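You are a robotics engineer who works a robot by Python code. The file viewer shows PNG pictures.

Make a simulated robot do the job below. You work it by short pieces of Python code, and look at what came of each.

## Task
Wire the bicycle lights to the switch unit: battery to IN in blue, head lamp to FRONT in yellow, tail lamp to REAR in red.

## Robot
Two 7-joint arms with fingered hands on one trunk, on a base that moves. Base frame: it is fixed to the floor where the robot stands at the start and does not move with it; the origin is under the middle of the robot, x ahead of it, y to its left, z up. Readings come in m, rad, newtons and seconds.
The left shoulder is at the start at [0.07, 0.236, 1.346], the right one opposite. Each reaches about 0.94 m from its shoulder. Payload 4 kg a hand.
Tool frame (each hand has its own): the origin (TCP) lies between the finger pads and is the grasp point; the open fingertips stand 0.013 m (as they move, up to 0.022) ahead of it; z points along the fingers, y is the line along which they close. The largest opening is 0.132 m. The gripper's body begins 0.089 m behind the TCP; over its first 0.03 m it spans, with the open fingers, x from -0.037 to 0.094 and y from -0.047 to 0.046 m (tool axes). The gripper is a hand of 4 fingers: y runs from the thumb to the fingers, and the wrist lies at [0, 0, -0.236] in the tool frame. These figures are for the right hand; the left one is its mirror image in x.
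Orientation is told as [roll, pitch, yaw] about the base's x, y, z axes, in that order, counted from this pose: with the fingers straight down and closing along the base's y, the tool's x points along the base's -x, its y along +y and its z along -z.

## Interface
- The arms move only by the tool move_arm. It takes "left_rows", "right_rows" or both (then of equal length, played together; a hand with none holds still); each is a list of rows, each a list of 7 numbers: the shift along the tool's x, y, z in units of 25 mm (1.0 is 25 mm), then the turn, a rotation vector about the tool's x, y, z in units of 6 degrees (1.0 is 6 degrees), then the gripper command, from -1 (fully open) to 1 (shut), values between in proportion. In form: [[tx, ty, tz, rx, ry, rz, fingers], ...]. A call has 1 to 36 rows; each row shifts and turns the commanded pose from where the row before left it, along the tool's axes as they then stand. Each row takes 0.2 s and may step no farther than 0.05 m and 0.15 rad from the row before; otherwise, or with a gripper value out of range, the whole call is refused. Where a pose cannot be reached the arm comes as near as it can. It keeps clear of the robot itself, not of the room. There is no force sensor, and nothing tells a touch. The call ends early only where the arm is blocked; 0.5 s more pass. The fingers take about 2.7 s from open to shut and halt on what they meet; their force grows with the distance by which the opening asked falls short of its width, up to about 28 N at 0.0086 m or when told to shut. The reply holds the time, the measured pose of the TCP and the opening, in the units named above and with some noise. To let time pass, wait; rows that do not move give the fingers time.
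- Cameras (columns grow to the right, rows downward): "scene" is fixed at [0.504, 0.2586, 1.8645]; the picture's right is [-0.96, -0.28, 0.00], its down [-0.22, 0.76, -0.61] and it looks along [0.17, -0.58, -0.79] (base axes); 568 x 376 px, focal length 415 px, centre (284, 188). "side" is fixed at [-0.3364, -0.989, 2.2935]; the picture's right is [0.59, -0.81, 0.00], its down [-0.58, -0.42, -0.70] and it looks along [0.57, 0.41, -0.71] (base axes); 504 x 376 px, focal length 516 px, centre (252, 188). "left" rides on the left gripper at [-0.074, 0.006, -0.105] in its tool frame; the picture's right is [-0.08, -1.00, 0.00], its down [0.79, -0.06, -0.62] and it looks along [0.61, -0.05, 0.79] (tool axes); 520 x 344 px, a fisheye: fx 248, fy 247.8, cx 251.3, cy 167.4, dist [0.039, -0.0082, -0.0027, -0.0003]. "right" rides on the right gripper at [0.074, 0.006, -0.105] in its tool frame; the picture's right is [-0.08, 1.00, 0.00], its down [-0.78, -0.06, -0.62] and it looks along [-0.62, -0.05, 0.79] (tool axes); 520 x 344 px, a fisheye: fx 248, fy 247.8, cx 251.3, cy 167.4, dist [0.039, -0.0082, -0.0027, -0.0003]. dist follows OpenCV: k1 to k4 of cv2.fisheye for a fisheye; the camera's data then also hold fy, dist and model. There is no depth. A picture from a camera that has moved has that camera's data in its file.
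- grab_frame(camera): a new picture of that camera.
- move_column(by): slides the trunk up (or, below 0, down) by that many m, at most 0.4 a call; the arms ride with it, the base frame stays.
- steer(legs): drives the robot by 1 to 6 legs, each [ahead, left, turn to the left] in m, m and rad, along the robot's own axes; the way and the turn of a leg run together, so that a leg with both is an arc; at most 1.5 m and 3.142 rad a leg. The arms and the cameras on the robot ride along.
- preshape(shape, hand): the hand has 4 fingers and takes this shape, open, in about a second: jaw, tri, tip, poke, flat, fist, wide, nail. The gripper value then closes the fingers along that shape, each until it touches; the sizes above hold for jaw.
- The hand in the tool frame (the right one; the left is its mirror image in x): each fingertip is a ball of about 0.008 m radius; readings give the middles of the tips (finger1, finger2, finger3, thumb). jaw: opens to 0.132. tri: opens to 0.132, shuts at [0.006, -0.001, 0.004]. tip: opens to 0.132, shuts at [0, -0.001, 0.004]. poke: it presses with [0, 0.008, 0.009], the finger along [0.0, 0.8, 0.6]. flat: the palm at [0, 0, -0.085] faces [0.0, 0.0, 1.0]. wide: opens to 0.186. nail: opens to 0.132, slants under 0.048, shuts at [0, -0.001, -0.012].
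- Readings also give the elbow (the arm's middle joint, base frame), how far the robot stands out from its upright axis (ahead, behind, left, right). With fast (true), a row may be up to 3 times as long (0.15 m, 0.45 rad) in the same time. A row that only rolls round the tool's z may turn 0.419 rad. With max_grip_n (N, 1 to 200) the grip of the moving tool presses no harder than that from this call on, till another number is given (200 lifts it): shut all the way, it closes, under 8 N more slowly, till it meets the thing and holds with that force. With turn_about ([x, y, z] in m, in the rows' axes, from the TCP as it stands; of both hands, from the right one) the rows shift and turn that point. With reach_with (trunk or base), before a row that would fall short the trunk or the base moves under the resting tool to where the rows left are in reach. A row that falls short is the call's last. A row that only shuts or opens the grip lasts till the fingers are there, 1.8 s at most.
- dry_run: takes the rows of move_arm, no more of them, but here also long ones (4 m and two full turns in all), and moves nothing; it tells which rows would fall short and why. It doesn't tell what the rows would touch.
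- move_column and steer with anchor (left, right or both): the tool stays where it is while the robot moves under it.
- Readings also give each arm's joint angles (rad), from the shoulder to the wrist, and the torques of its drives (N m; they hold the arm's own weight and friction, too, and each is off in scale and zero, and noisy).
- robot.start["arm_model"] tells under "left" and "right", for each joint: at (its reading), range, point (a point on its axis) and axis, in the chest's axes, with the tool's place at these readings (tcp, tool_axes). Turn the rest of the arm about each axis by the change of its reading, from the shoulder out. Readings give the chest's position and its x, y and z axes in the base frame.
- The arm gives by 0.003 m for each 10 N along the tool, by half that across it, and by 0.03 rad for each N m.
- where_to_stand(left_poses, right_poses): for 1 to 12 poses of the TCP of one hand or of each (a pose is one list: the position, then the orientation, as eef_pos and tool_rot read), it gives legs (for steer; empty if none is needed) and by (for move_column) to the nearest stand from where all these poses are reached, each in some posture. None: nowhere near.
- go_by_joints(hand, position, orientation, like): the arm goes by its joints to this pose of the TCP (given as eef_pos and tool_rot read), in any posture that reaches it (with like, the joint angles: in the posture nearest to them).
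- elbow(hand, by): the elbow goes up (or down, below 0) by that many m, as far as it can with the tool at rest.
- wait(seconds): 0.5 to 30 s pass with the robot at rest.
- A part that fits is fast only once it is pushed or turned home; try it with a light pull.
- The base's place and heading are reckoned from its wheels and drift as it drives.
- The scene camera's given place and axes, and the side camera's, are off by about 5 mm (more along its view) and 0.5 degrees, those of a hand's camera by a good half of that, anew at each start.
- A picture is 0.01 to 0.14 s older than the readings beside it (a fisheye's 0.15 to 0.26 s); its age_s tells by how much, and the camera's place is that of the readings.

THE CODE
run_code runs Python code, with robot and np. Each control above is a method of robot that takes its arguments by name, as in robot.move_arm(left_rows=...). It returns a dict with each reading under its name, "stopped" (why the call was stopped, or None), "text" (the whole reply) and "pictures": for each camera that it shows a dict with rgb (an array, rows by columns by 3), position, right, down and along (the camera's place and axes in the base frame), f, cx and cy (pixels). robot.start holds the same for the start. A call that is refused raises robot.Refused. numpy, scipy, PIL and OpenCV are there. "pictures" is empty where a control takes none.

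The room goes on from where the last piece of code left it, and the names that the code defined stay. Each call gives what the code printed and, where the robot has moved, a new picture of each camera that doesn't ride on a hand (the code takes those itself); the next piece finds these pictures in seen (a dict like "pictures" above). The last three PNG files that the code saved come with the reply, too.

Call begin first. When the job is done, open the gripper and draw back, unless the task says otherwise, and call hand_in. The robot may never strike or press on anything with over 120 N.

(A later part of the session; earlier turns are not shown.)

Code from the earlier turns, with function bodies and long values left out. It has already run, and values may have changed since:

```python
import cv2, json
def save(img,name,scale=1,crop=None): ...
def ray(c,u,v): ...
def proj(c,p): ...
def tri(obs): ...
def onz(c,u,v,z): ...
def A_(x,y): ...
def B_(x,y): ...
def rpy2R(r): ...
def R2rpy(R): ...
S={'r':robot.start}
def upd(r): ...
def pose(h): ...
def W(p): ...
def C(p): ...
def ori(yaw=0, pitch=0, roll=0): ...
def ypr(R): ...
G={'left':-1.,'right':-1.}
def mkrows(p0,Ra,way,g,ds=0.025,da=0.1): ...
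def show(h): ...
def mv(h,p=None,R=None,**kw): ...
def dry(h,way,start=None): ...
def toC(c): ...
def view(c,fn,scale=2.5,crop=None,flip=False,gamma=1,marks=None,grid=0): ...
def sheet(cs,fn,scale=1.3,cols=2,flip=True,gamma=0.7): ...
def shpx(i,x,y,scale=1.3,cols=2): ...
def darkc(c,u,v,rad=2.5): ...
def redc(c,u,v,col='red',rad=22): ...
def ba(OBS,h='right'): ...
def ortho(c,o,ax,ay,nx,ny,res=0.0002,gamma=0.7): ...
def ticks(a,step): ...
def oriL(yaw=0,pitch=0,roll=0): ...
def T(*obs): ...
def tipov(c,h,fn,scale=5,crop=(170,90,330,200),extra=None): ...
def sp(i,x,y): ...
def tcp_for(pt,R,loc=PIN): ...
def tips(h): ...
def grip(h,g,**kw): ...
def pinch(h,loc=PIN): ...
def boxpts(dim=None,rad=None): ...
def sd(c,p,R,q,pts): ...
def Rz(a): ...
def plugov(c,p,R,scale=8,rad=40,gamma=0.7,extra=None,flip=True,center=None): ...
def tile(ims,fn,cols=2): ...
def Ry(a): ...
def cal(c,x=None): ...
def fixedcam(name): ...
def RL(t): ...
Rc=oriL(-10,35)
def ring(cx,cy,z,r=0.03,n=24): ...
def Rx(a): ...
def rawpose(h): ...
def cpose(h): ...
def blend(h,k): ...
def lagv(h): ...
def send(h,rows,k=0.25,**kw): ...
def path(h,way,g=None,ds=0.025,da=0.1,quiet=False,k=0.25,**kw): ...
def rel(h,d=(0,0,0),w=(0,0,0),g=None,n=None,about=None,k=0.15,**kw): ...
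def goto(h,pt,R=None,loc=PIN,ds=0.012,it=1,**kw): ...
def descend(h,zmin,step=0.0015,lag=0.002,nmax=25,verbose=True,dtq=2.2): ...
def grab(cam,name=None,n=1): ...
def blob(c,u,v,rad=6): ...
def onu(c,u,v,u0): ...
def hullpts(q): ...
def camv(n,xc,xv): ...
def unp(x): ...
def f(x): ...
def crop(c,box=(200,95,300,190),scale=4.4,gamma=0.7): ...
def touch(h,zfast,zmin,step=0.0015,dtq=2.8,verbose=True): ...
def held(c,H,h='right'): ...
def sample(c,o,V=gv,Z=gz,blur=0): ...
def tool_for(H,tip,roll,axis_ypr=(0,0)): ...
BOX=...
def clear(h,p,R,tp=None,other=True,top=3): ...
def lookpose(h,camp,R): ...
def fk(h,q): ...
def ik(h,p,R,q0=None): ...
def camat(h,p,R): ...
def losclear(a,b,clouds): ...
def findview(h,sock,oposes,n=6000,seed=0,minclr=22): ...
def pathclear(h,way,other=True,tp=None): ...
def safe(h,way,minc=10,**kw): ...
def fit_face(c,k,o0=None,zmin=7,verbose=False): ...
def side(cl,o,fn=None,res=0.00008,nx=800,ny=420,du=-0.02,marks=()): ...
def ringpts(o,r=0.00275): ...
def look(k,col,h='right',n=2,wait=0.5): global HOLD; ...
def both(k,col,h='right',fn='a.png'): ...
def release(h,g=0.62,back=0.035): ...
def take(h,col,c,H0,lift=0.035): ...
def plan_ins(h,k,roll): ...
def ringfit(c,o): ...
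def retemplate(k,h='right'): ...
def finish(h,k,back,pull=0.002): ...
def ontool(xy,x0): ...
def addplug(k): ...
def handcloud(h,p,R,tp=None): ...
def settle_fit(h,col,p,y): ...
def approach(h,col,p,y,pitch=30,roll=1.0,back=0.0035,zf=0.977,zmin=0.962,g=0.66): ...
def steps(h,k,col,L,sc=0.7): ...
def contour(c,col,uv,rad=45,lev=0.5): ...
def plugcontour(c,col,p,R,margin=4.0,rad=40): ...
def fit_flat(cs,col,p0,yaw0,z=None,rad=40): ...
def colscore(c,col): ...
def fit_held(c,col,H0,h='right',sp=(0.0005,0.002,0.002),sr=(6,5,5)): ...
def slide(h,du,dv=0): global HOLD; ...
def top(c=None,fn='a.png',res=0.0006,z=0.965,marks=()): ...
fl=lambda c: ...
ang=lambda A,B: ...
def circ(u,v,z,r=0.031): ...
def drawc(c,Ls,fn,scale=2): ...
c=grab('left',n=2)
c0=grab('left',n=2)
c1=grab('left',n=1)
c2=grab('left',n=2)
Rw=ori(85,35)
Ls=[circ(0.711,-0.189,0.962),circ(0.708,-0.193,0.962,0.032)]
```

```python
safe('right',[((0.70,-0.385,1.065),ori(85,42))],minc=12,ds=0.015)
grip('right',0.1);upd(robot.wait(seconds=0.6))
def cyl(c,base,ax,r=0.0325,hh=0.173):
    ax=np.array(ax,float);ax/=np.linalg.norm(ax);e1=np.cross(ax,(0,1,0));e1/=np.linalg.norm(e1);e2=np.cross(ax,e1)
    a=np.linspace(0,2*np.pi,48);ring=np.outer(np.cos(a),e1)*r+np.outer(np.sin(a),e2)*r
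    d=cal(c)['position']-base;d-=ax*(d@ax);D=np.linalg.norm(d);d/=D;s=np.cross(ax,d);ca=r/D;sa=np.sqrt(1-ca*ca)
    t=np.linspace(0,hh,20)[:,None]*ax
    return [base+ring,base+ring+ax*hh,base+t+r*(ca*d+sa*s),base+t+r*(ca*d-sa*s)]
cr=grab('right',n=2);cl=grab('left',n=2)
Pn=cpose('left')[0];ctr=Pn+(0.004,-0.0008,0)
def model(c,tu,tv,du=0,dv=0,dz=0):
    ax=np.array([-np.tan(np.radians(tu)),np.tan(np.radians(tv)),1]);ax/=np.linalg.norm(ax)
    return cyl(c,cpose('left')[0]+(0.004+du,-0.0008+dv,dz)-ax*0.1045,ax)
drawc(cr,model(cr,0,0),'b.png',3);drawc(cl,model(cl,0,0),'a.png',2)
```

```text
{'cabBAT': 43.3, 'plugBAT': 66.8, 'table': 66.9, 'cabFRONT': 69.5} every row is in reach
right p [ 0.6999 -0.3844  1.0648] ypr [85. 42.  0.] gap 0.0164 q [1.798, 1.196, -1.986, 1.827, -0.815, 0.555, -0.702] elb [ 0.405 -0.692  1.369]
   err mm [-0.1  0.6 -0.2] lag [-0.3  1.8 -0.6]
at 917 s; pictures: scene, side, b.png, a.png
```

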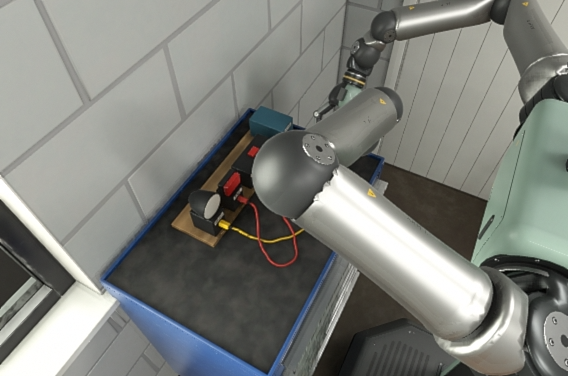

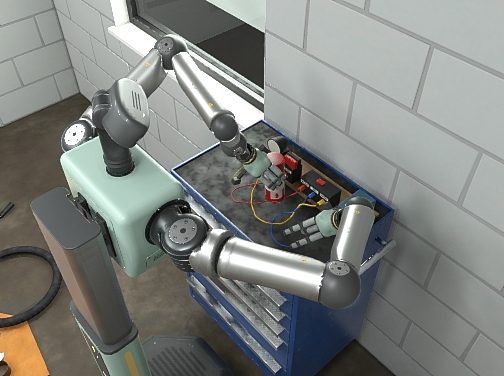

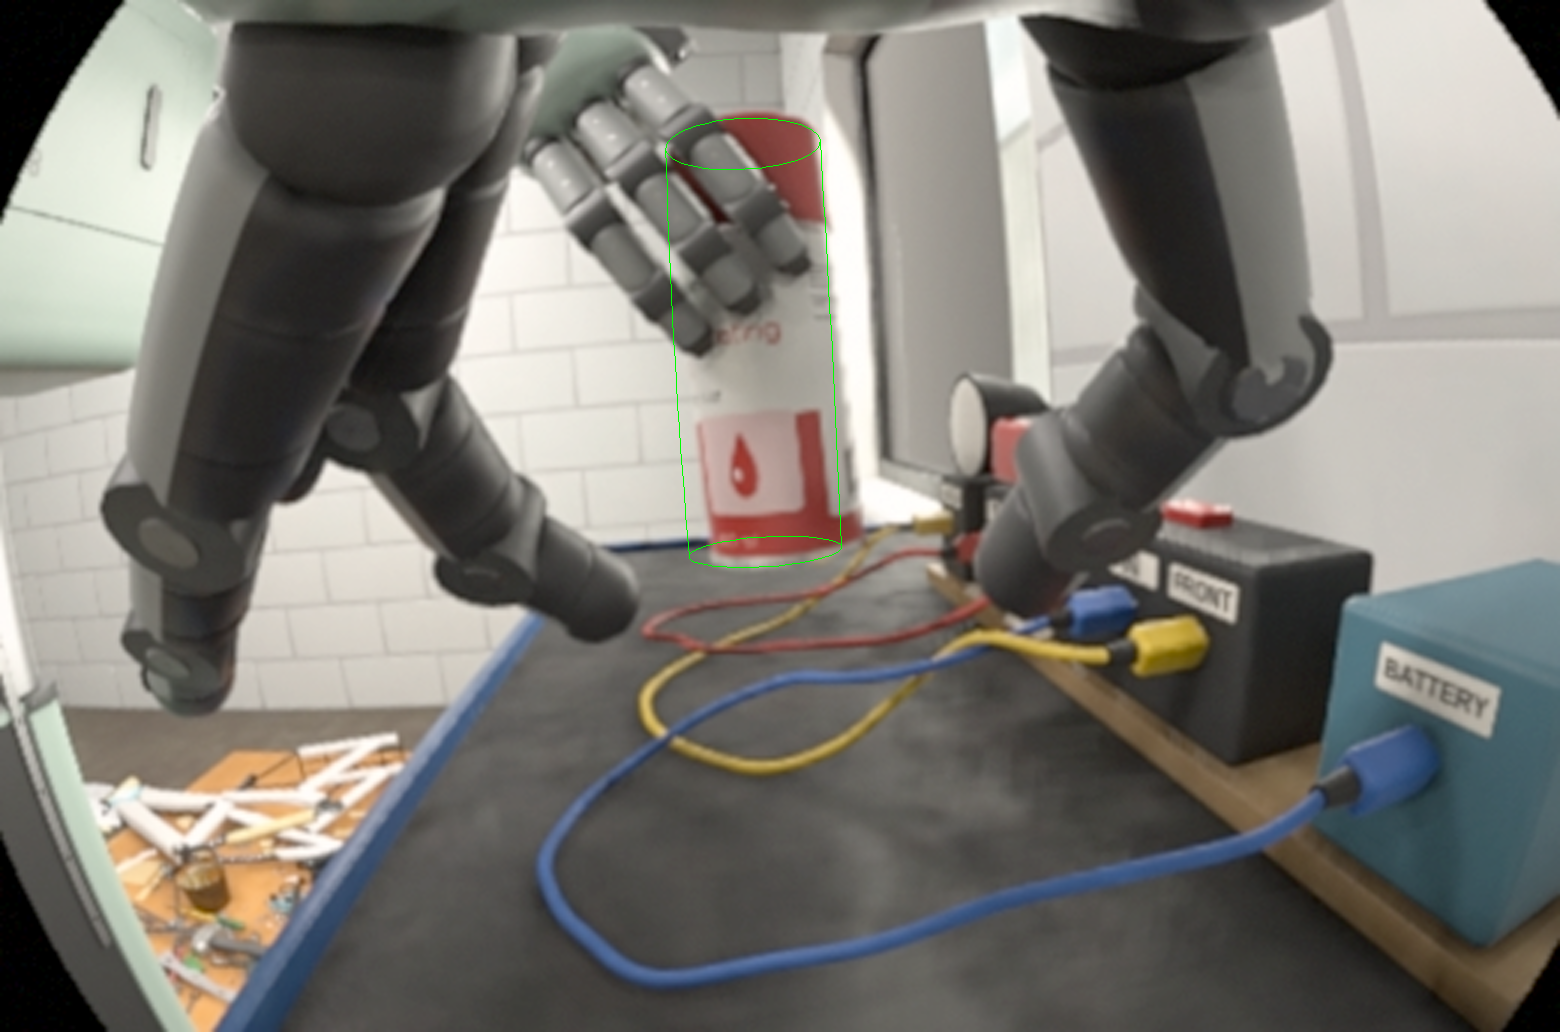

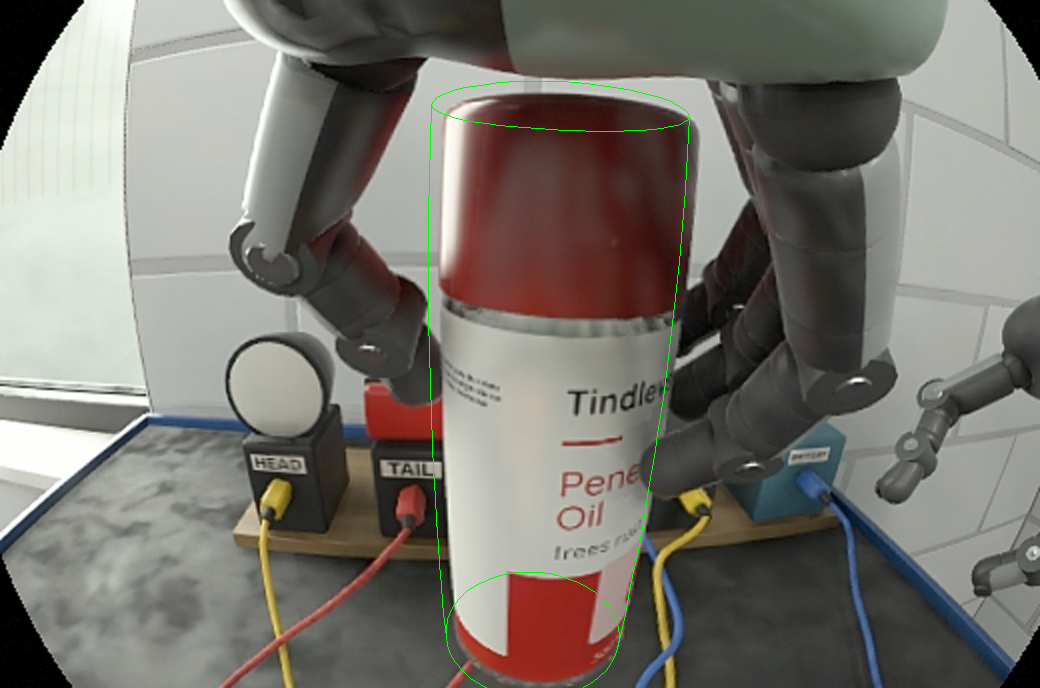

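```python
Rc2=oriL(-10,31.3)
path('left',[((0.7015,-0.190,1.125),Rc2)],ds=0.004,da=0.02)
path('left',[((0.7015,-0.190,1.088),Rc2)],ds=0.005)
upd(robot.wait(seconds=0.5))
cr=grab('right',n=2);cl=grab('left',n=2)
drawc(cr,model(cr,0,0,0.0025,-0.002)+[circ(0.708,-0.193,0.962,0.0325)],'b.png',3);drawc(cl,model(cl,0,0,0.0025,-0.002),'a.png',2)
view(cal(grab('side',n=2)),'c.png',6,(215,140,335,260))
```

```text
left p [ 0.7009 -0.1897  1.125 ] ypr [169.9 -31.2  -0. ] gap 0.0553 q [2.046, 0.112, -1.864, 1.998, -1.234, -0.208, 1.705] elb [0.566 0.102 1.498]
   err mm [-0.6  0.3 -0. ] lag [-1.8  0.9  0. ]
left p [ 0.7011 -0.19    1.0878] ypr [170.  -31.3  -0. ] gap 0.0553 q [1.986, 0.086, -1.923, 1.988, -1.196, -0.286, 1.71] elb [0.572 0.092 1.479]
   err mm [-0.4  0.  -0.2] lag [-1.1  0.  -0.7]
at 920 s; pictures: scene, side, b.png, a.png, c.png
```

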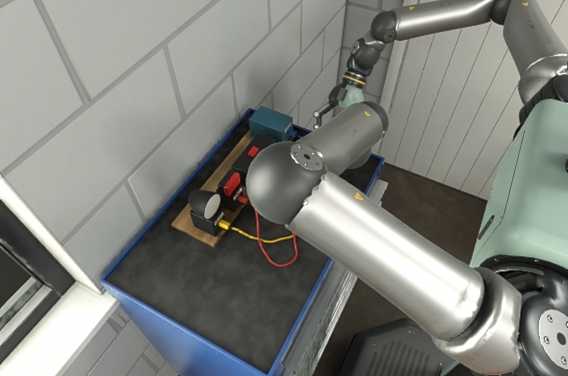

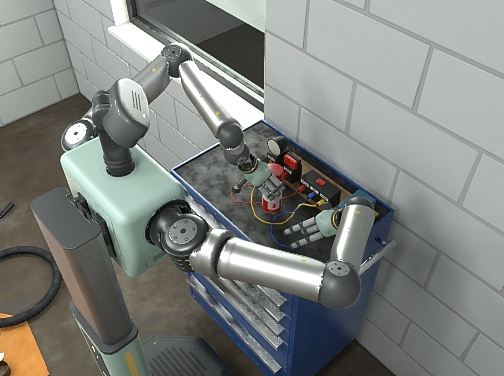

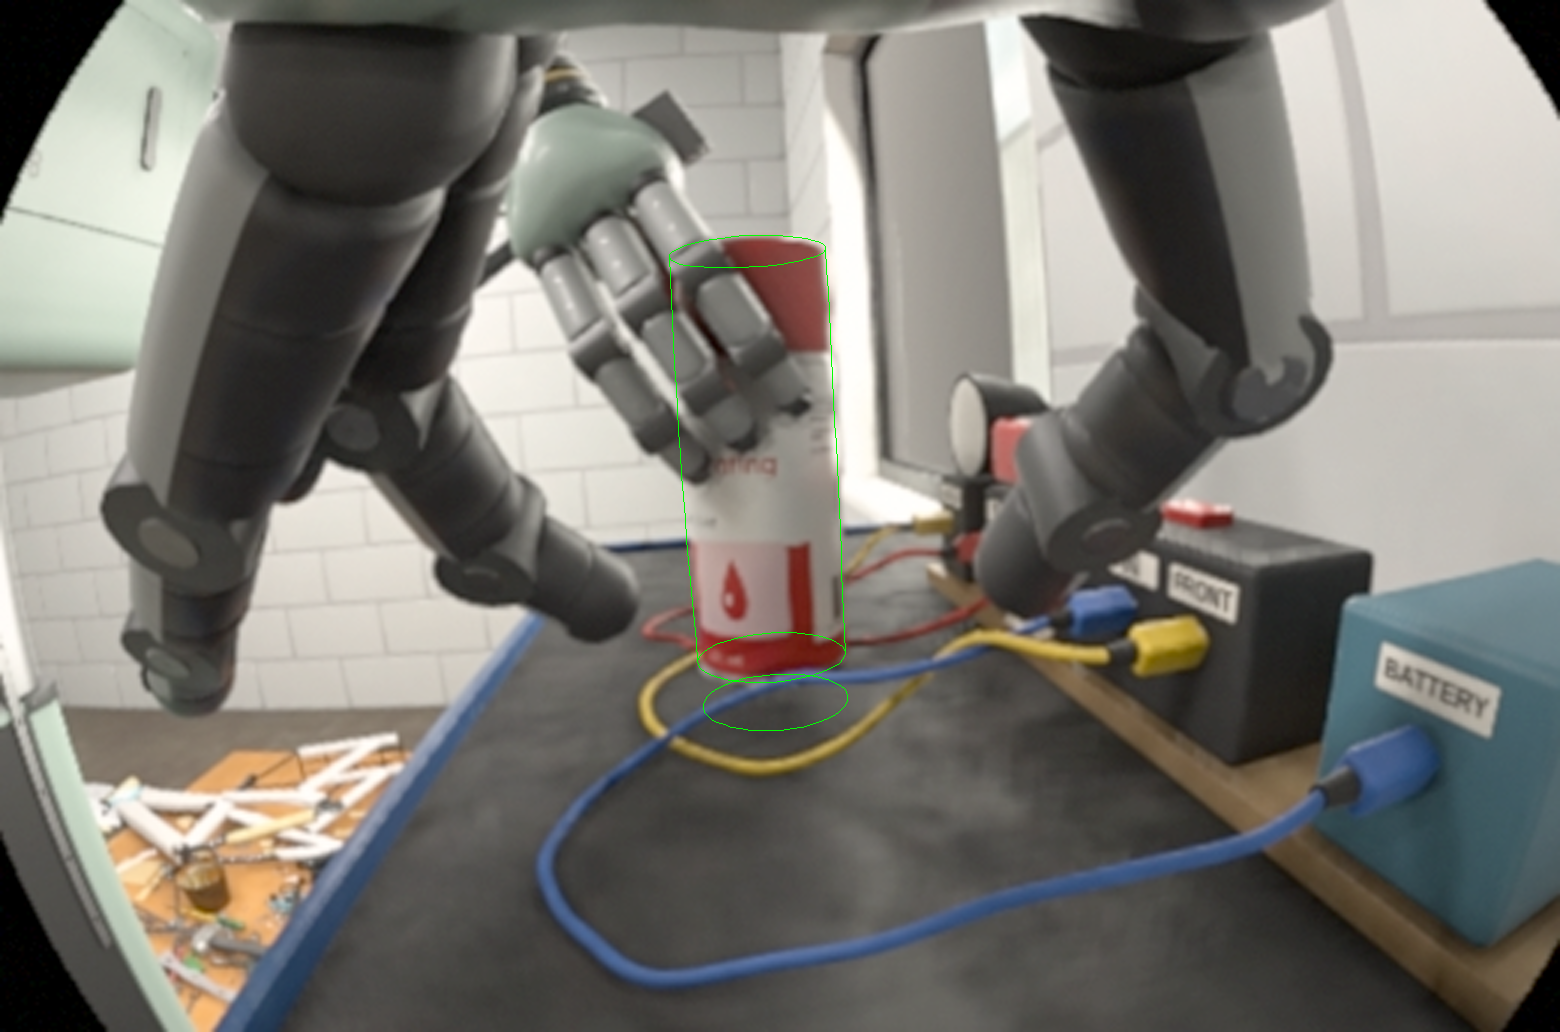

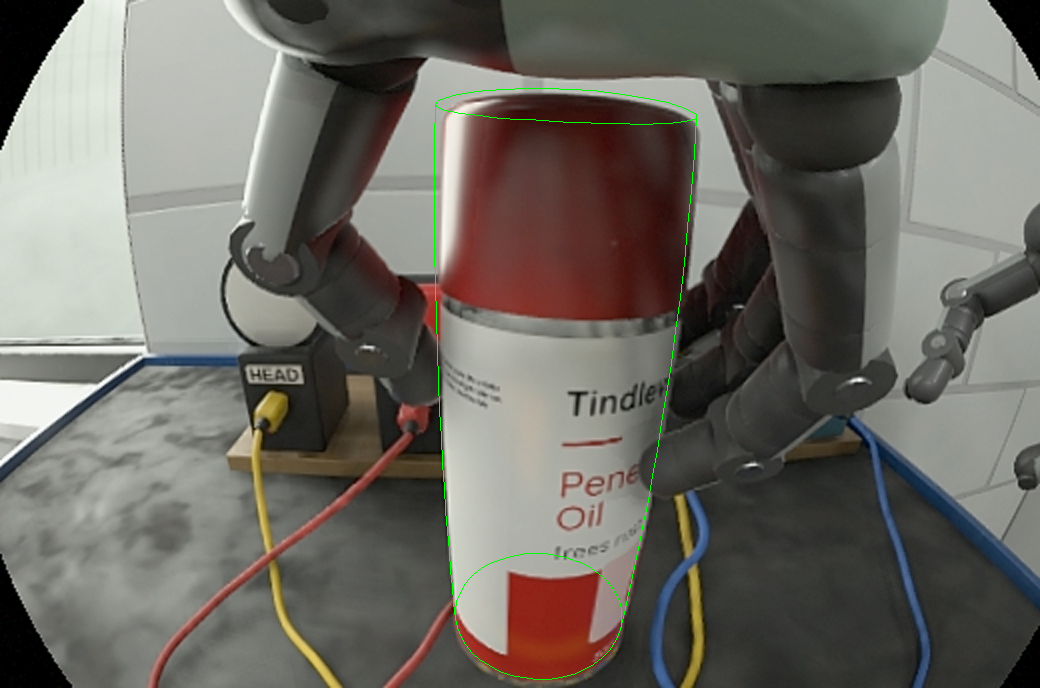

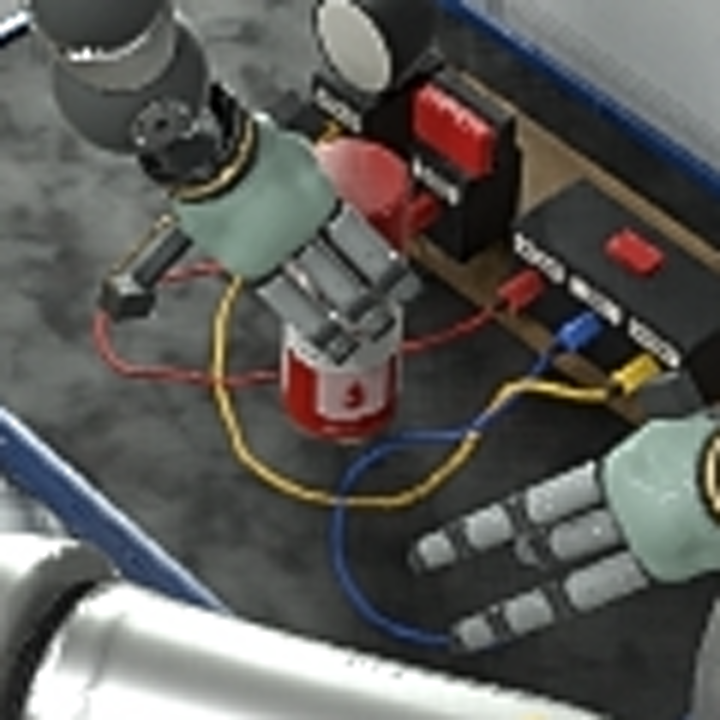

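```python
path('left',[((0.6995,-0.1925,1.082),Rc2),((0.6995,-0.1925,1.073),Rc2)],ds=0.003,k=0.1)
ims=[]
def crop():
    c=grab('right',n=2);return cv2.resize(fl(c)[170:270,200:320],None,fx=4,fy=4,interpolation=cv2.INTER_CUBIC)
ims.append(crop())
for i in range(5):
    rel('left',(0,0,-0.0017),k=0);t=S['r']['left_joint torques'];print(cpose('left')[0][2].round(4),lagv('left').round(1),t[:6]);ims.append(crop())
tile(ims,'a.png',3)
cl=grab('left',n=2);drawc(cl,model(cl,0,0,0.0025,-0.002),'b.png',2)
```

```text
left p [ 0.6995 -0.1925  1.0729] ypr [170.  -31.3   0. ] gap 0.0553 q [1.957, 0.073, -1.941, 1.977, -1.182, -0.321, 1.714] elb [0.577 0.087 1.467]
   err mm [ 0.   0.  -0.1] lag [ 0.4  0.3 -0.6]
1.0712 [-1.1 -0.9  0.4] [18.15, 3.05, 10.74, -3.62, -0.14, -1.49]
1.0695 [-0.4 -0.4 -1.3] [17.91, 3.76, 10.48, -3.72, -0.13, -1.39]
1.0678 [-0.6 -0.4  0.4] [18.45, 2.99, 10.71, -3.92, -0.14, -1.15]
1.0661 [-0.6 -0.3  1.9] [16.15, 2.78, 9.06, -2.27, 0.11, -0.57]
1.0644 [-2.3  1.   3.5] [14.29, 2.42, 7.97, -1.36, 0.23, 0.11]
at 924 s; pictures: scene, side, a.png, b.png
```

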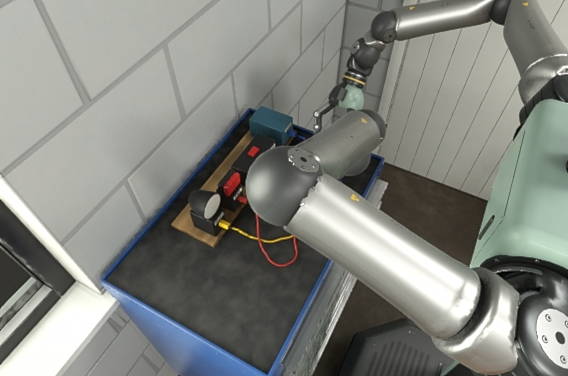

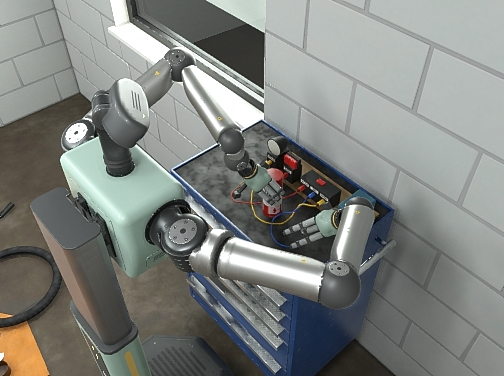

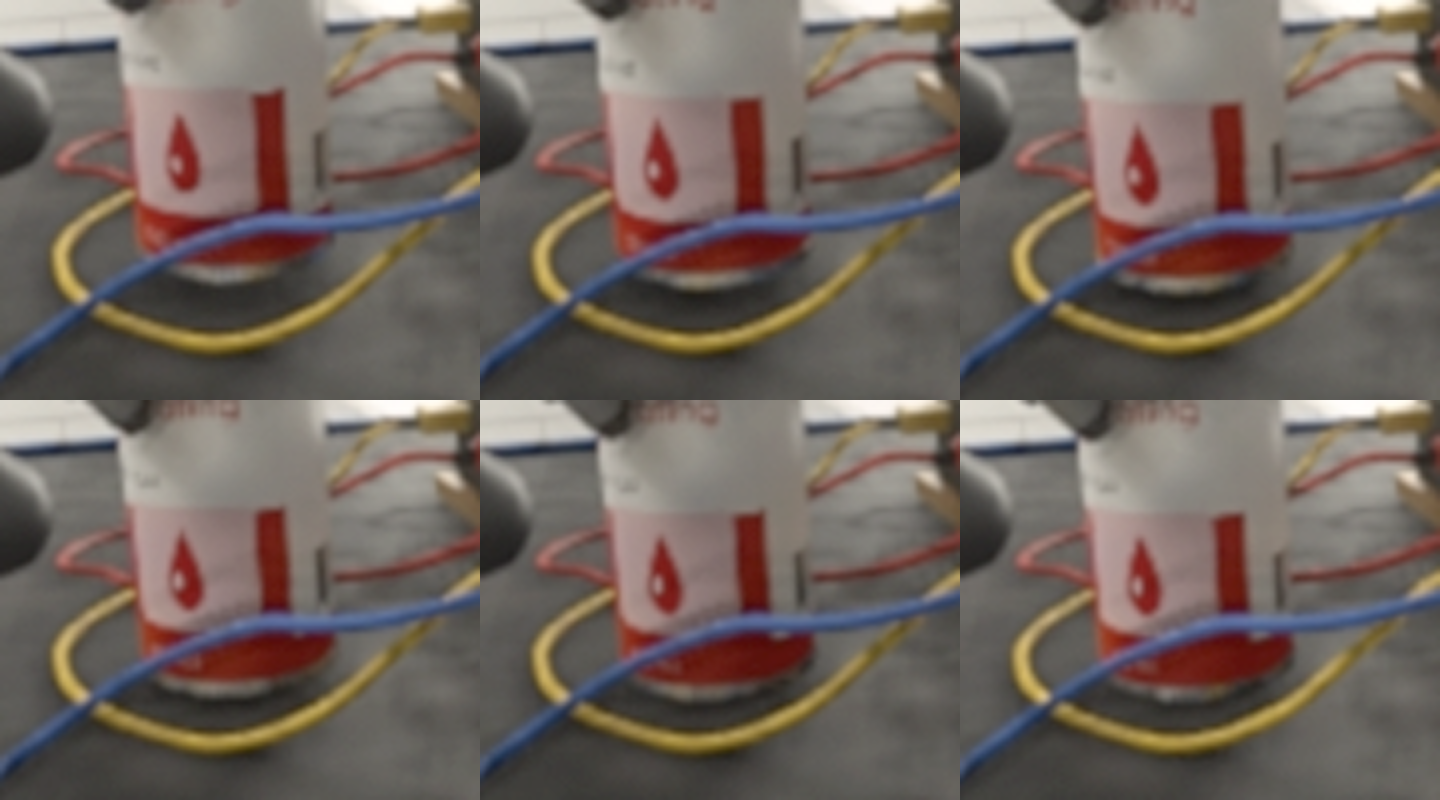

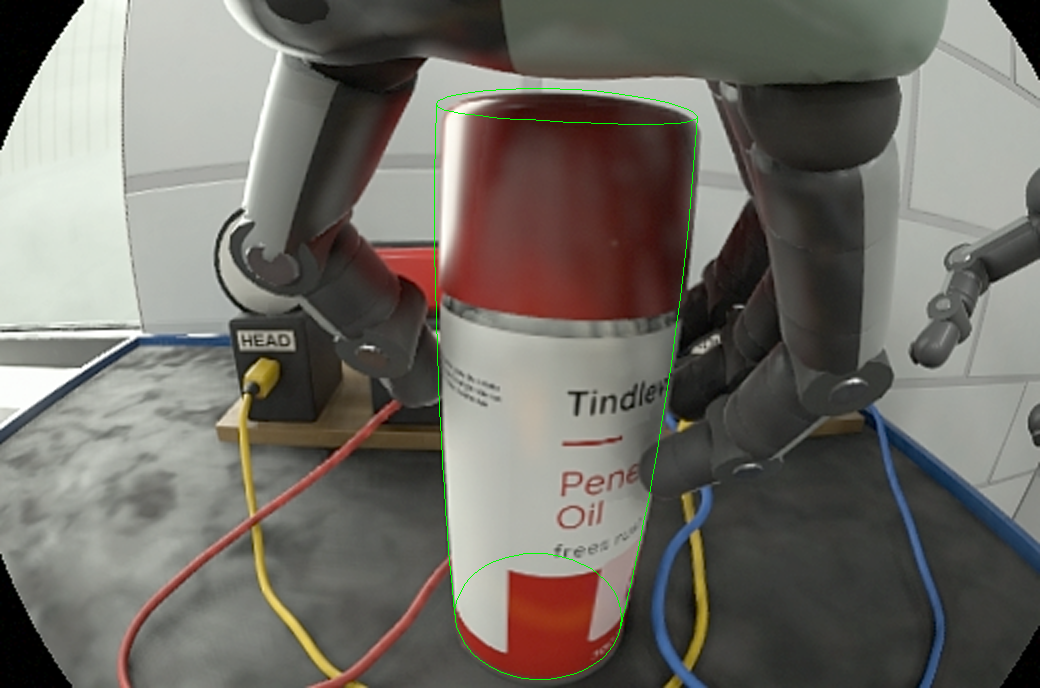

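```python
rel('left',(0,0,0.0015),k=0)
grip('left',0.1);upd(robot.wait(seconds=0.5));grip('left',-0.3);upd(robot.wait(seconds=1.0));print(S['r']['left_finger_gap'])
a=fl(grab('left',n=1))
ok=safe('left',[((0.667,-0.188,1.11),Rc2),((0.625,-0.178,1.18),Rc2)],minc=10,ds=0.008)
b=fl(grab('left',n=1));tile([a,b],'b.png',2)
BOX['can']=((0.672,-0.229,0),(0.740,-0.161,1.137))
ok=safe('left',[((0.63,-0.02,1.22),oriL(-15,30)),((0.70,0.32,1.19),oriL(-35,25))],minc=10,ds=0.02)
top()
```

```text
0.0858
{'cabTAIL': 68.4, 'cabIN': 77.9, 'cabREAR': 78.5, 'table': 82.0} every row is in reach
left p [ 0.6248 -0.178   1.18  ] ypr [170.1 -31.3   0.1] gap 0.0858 q [2.304, 0.112, -1.806, 2.241, -1.204, -0.031, 1.962] elb [0.516 0.098 1.574]
   err mm [-0.2  0.   0. ] lag [-0.6  0.   0.1]
{'can': 54.9, 'hand': 156.5, 'table': 195.8, 'cabTAIL': 201.3} every row is in reach
left p [0.7002 0.3195 1.19  ] ypr [145.  -25.1   0. ] gap 0.0858 q [2.409, 1.414, -2.087, 1.752, -1.422, 0.295, -0.232] elb [0.318 0.431 1.389]
   err mm [ 0.2 -0.5  0. ] lag [ 0.5 -1.4  0.1]
at 940 s; pictures: scene, side, b.png, a.png
```

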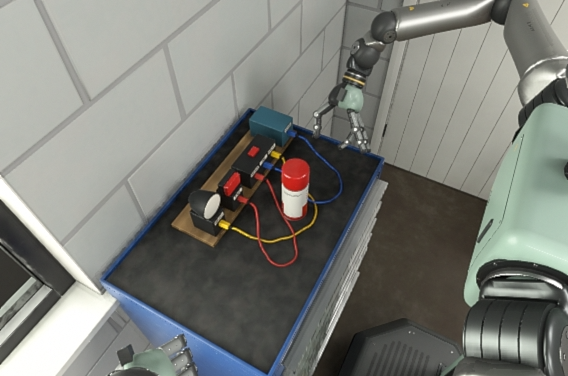

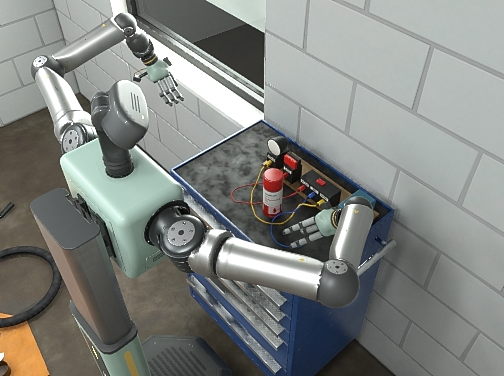

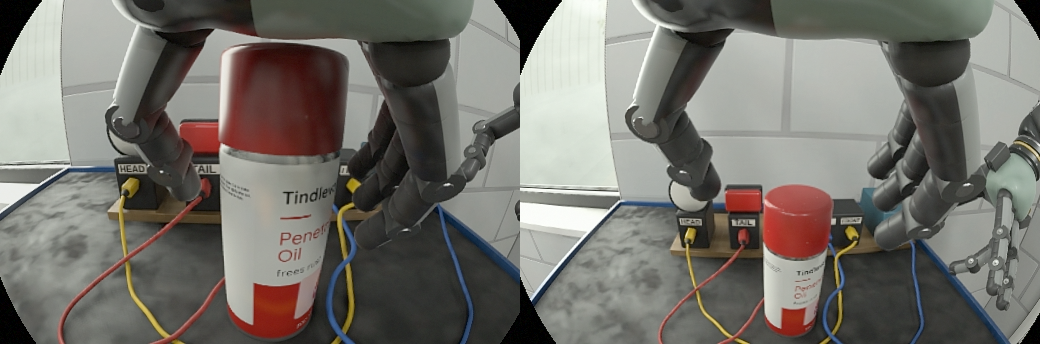

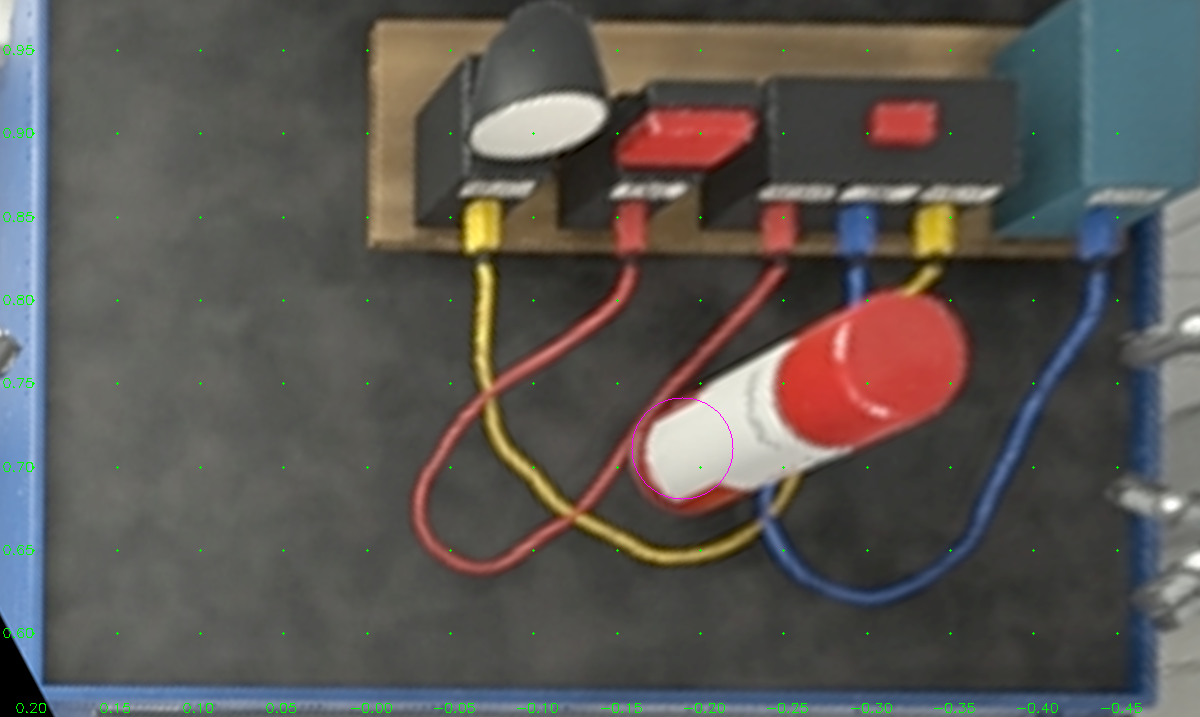

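```python
Rf=ori(55,20)
ok=safe('right',[((0.70,-0.40,1.12),ori(70,30)),((0.765,-0.36,1.13),Rf)],minc=15,ds=0.015)
view(grab('right',n=3),'a.png',2.5,flip=True,gamma=0.7)
ok=safe('right',[((0.70,-0.48,1.20),ori(35,25)),((0.62,-0.62,1.22),ori(20,25))],minc=15,ds=0.02)
upd(robot.preshape(shape='jaw',hand='right'));G['right']=-1
grip('left',-1,max_grip_n=200);grip('right',-1);upd(robot.wait(seconds=3))
print(S['r']['left_finger_gap'],S['r']['right_finger_gap'],clear('left',*cpose('left')),clear('right',*cpose('right')))
st=robot.start['pictures'];ims=[]
u8=lambda c:np.clip(c['rgb'],0,255).astype(np.uint8)
for c in(st['scene'],grab('scene',n=2)):ims.append(cv2.resize(u8(c)[95:285,165:355],None,fx=3.6,fy=3.6,interpolation=cv2.INTER_CUBIC))
tile(ims,'b.png',2);ims=[]
for c in(st['side'],grab('side',n=2)):ims.append(cv2.resize(u8(c)[125:265,225:385],None,fx=4.4,fy=4.4,interpolation=cv2.INTER_CUBIC))
tile(ims,'c.png',2)
```

```text
{'cabBAT': 50.3, 'can': 51.0, 'plugBAT': 68.9, 'bat': 81.5} every row is in reach
right p [ 0.7649 -0.3603  1.1302] ypr [54.9 20.  -0. ] gap 0.0575 q [2.021, 0.887, -1.932, 1.808, -1.136, 0.276, 0.026] elb [ 0.475 -0.631  1.438]
   err mm [-0.1 -0.3  0.2] lag [-0.2 -0.9  0.7]
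{'can': 60.3, 'bat': 89.6, 'plugBAT': 104.1, 'switch': 107.0} right hand would fall short: row 4 (row 4: joint 1, 3, 5 at its end (1 is at the shoulder); short by 0.07 m and 0.122 rad; another posture of the arm reaches the last pose; with reach_with the robot looks for a place from which the rows are in reach)
NOT MOVED
0.1313 0.1314 {'table': 217.6, 'wall': 277.0, 'headlamp': 313.9} {'can': 61.8, 'bat': 73.9, 'plugBAT': 98.2}
at 948 s; pictures: scene, side, a.png, b.png, c.png
```

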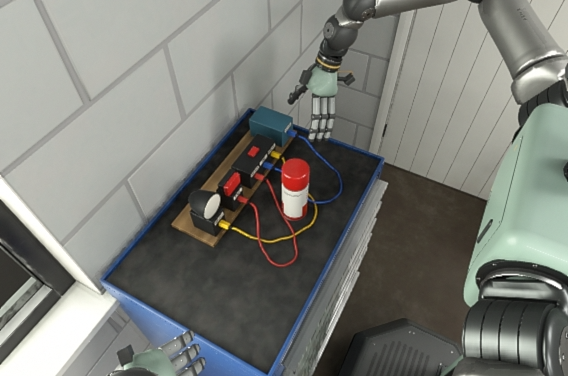

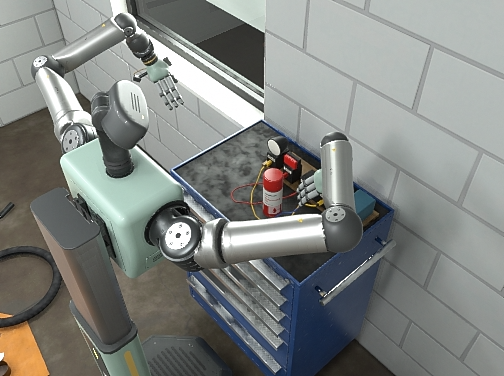

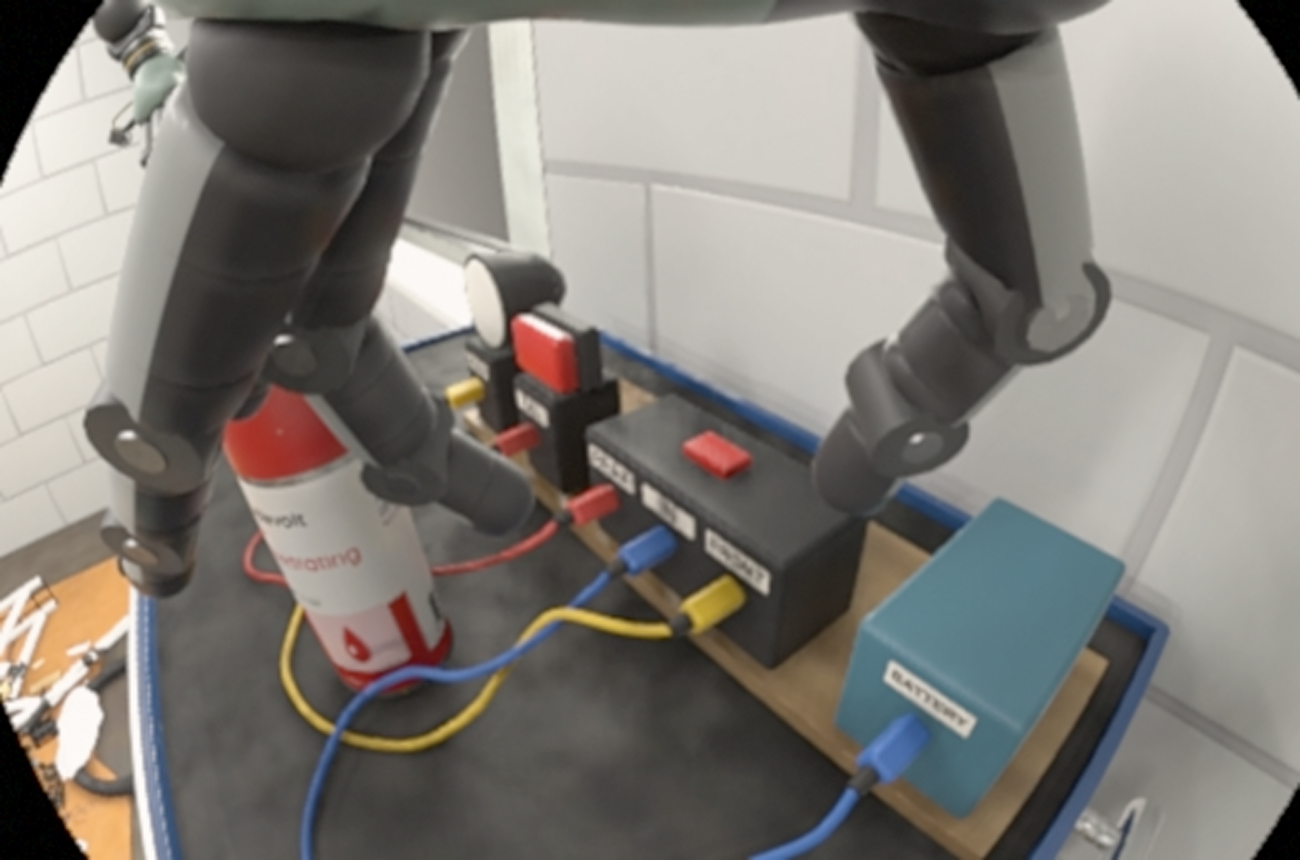

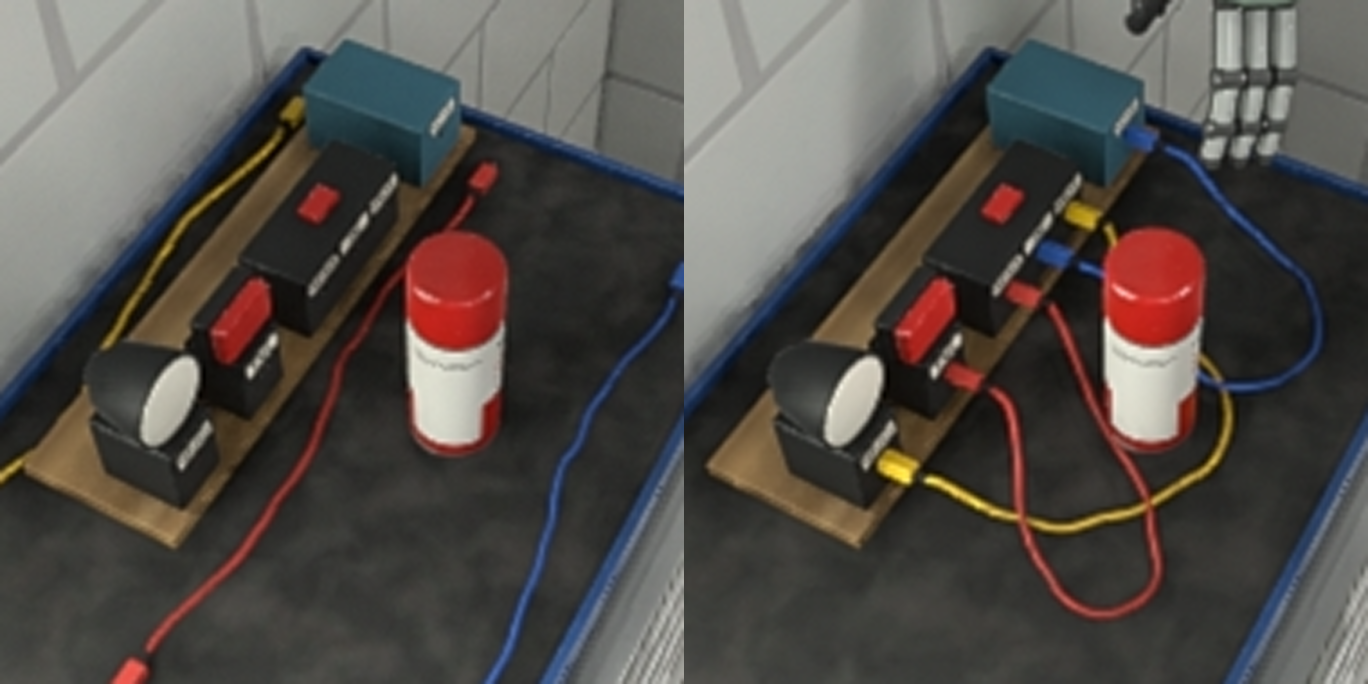

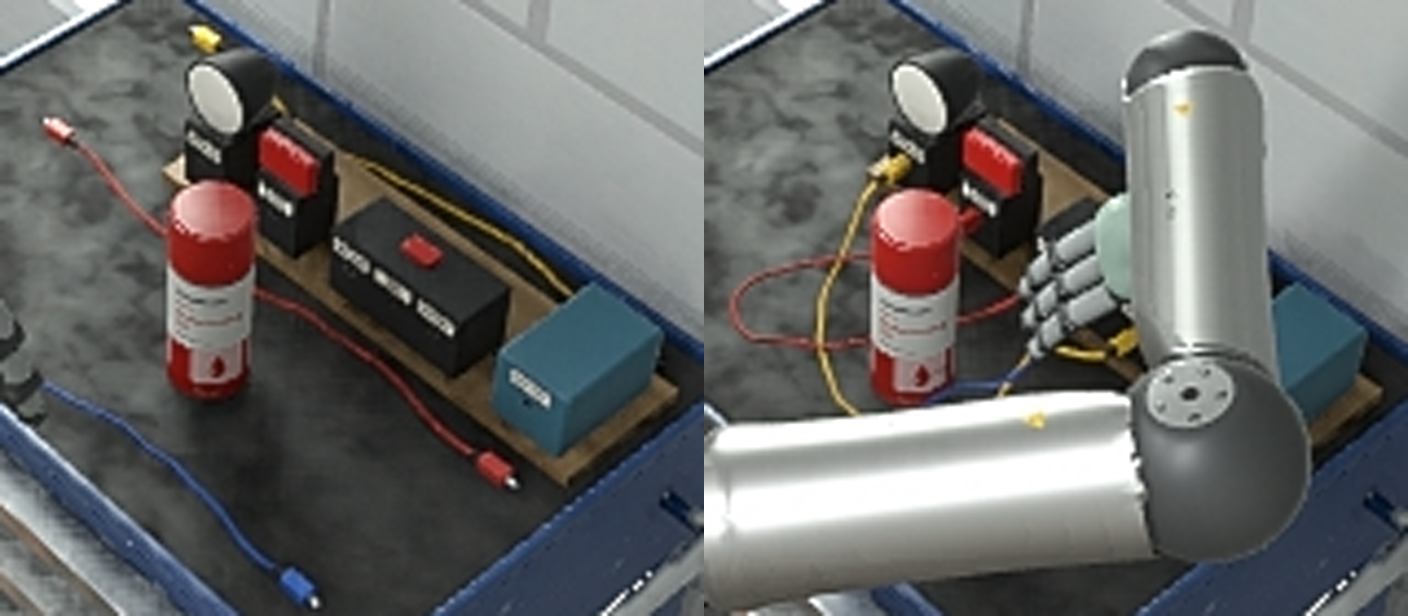

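```python
ok=safe('right',[((0.74,-0.43,1.19),ori(45,25)),((0.72,-0.53,1.25),ori(30,35))],minc=15,ds=0.02)
upd(robot.wait(seconds=3))
print(clear('left',*cpose('left')),clear('right',*cpose('right')))
top()
view(cal(grab('side',n=2)),'b.png',4.4,(215,115,405,275))
```

```text
{'can': 66.9, 'bat': 79.2, 'plugBAT': 103.2, 'switch': 108.6} every row is in reach
right p [ 0.7196 -0.5298  1.2498] ypr [30.  35.   0.1] gap 0.1314 q [2.278, 1.428, -1.796, 1.958, -1.347, 0.246, 0.11] elb [ 0.319 -0.72   1.387]
   err mm [-0.4  0.2 -0.2] lag [-1.2  0.6 -0.5]
{'table': 217.6, 'wall': 277.0, 'headlamp': 313.9} {'cabBAT': 239.6, 'bat': 243.4, 'can': 248.4}
at 954 s; pictures: scene, side, a.png, b.png
```

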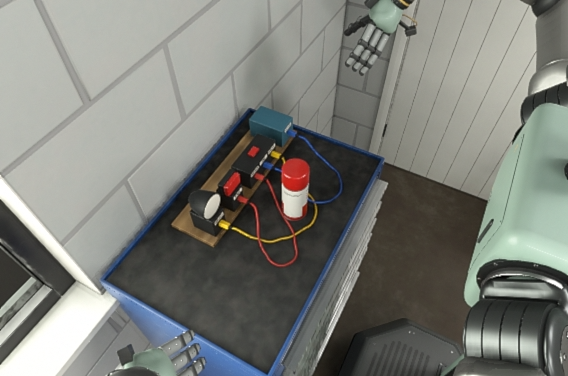

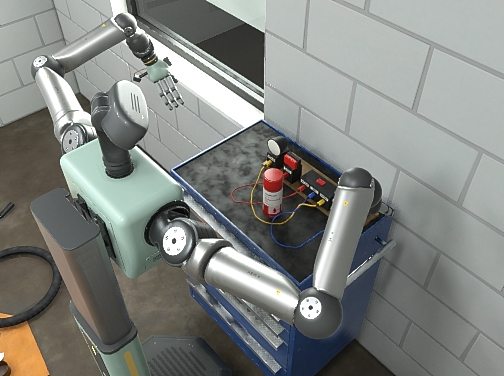

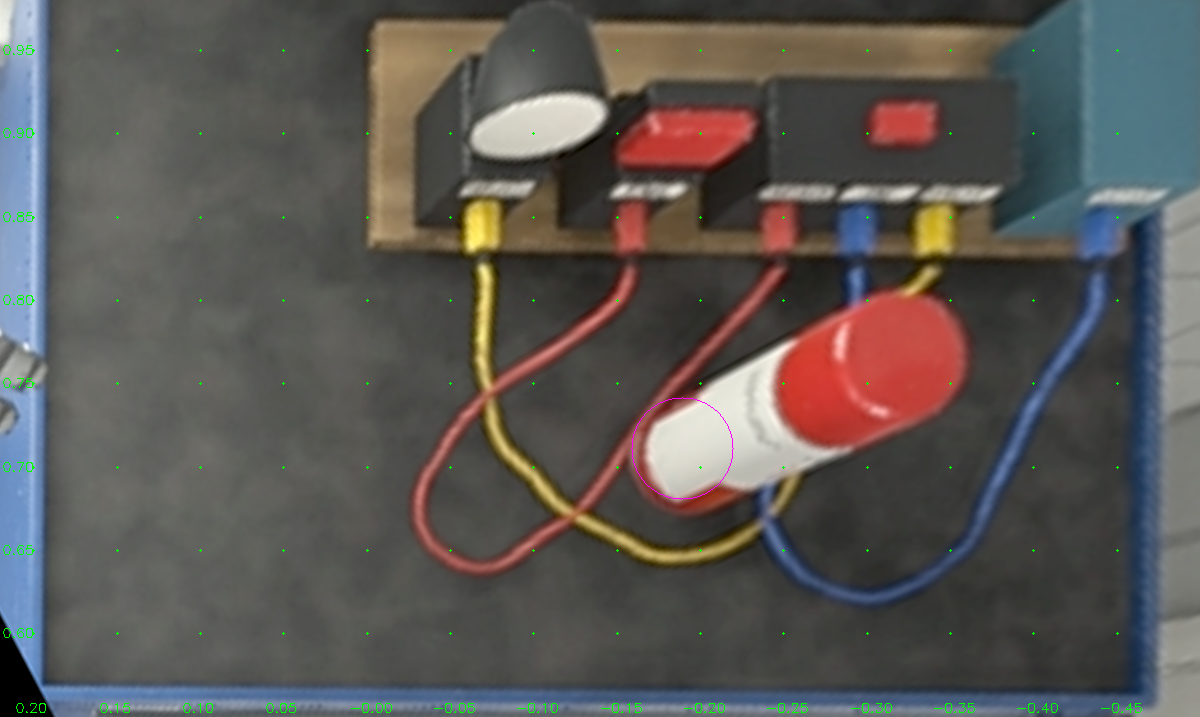

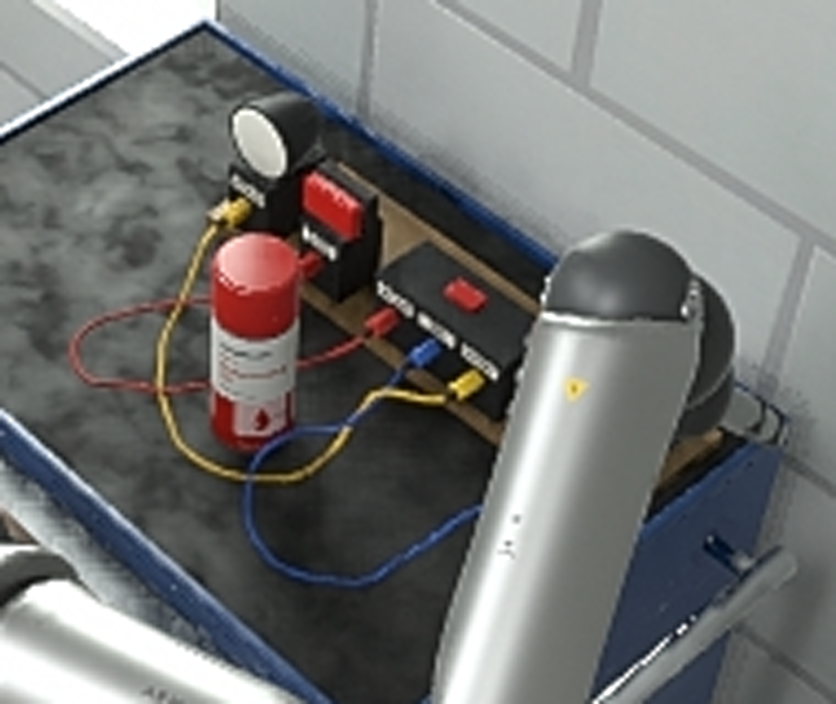

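Request:
hand_in()

```text
Handed in.
```

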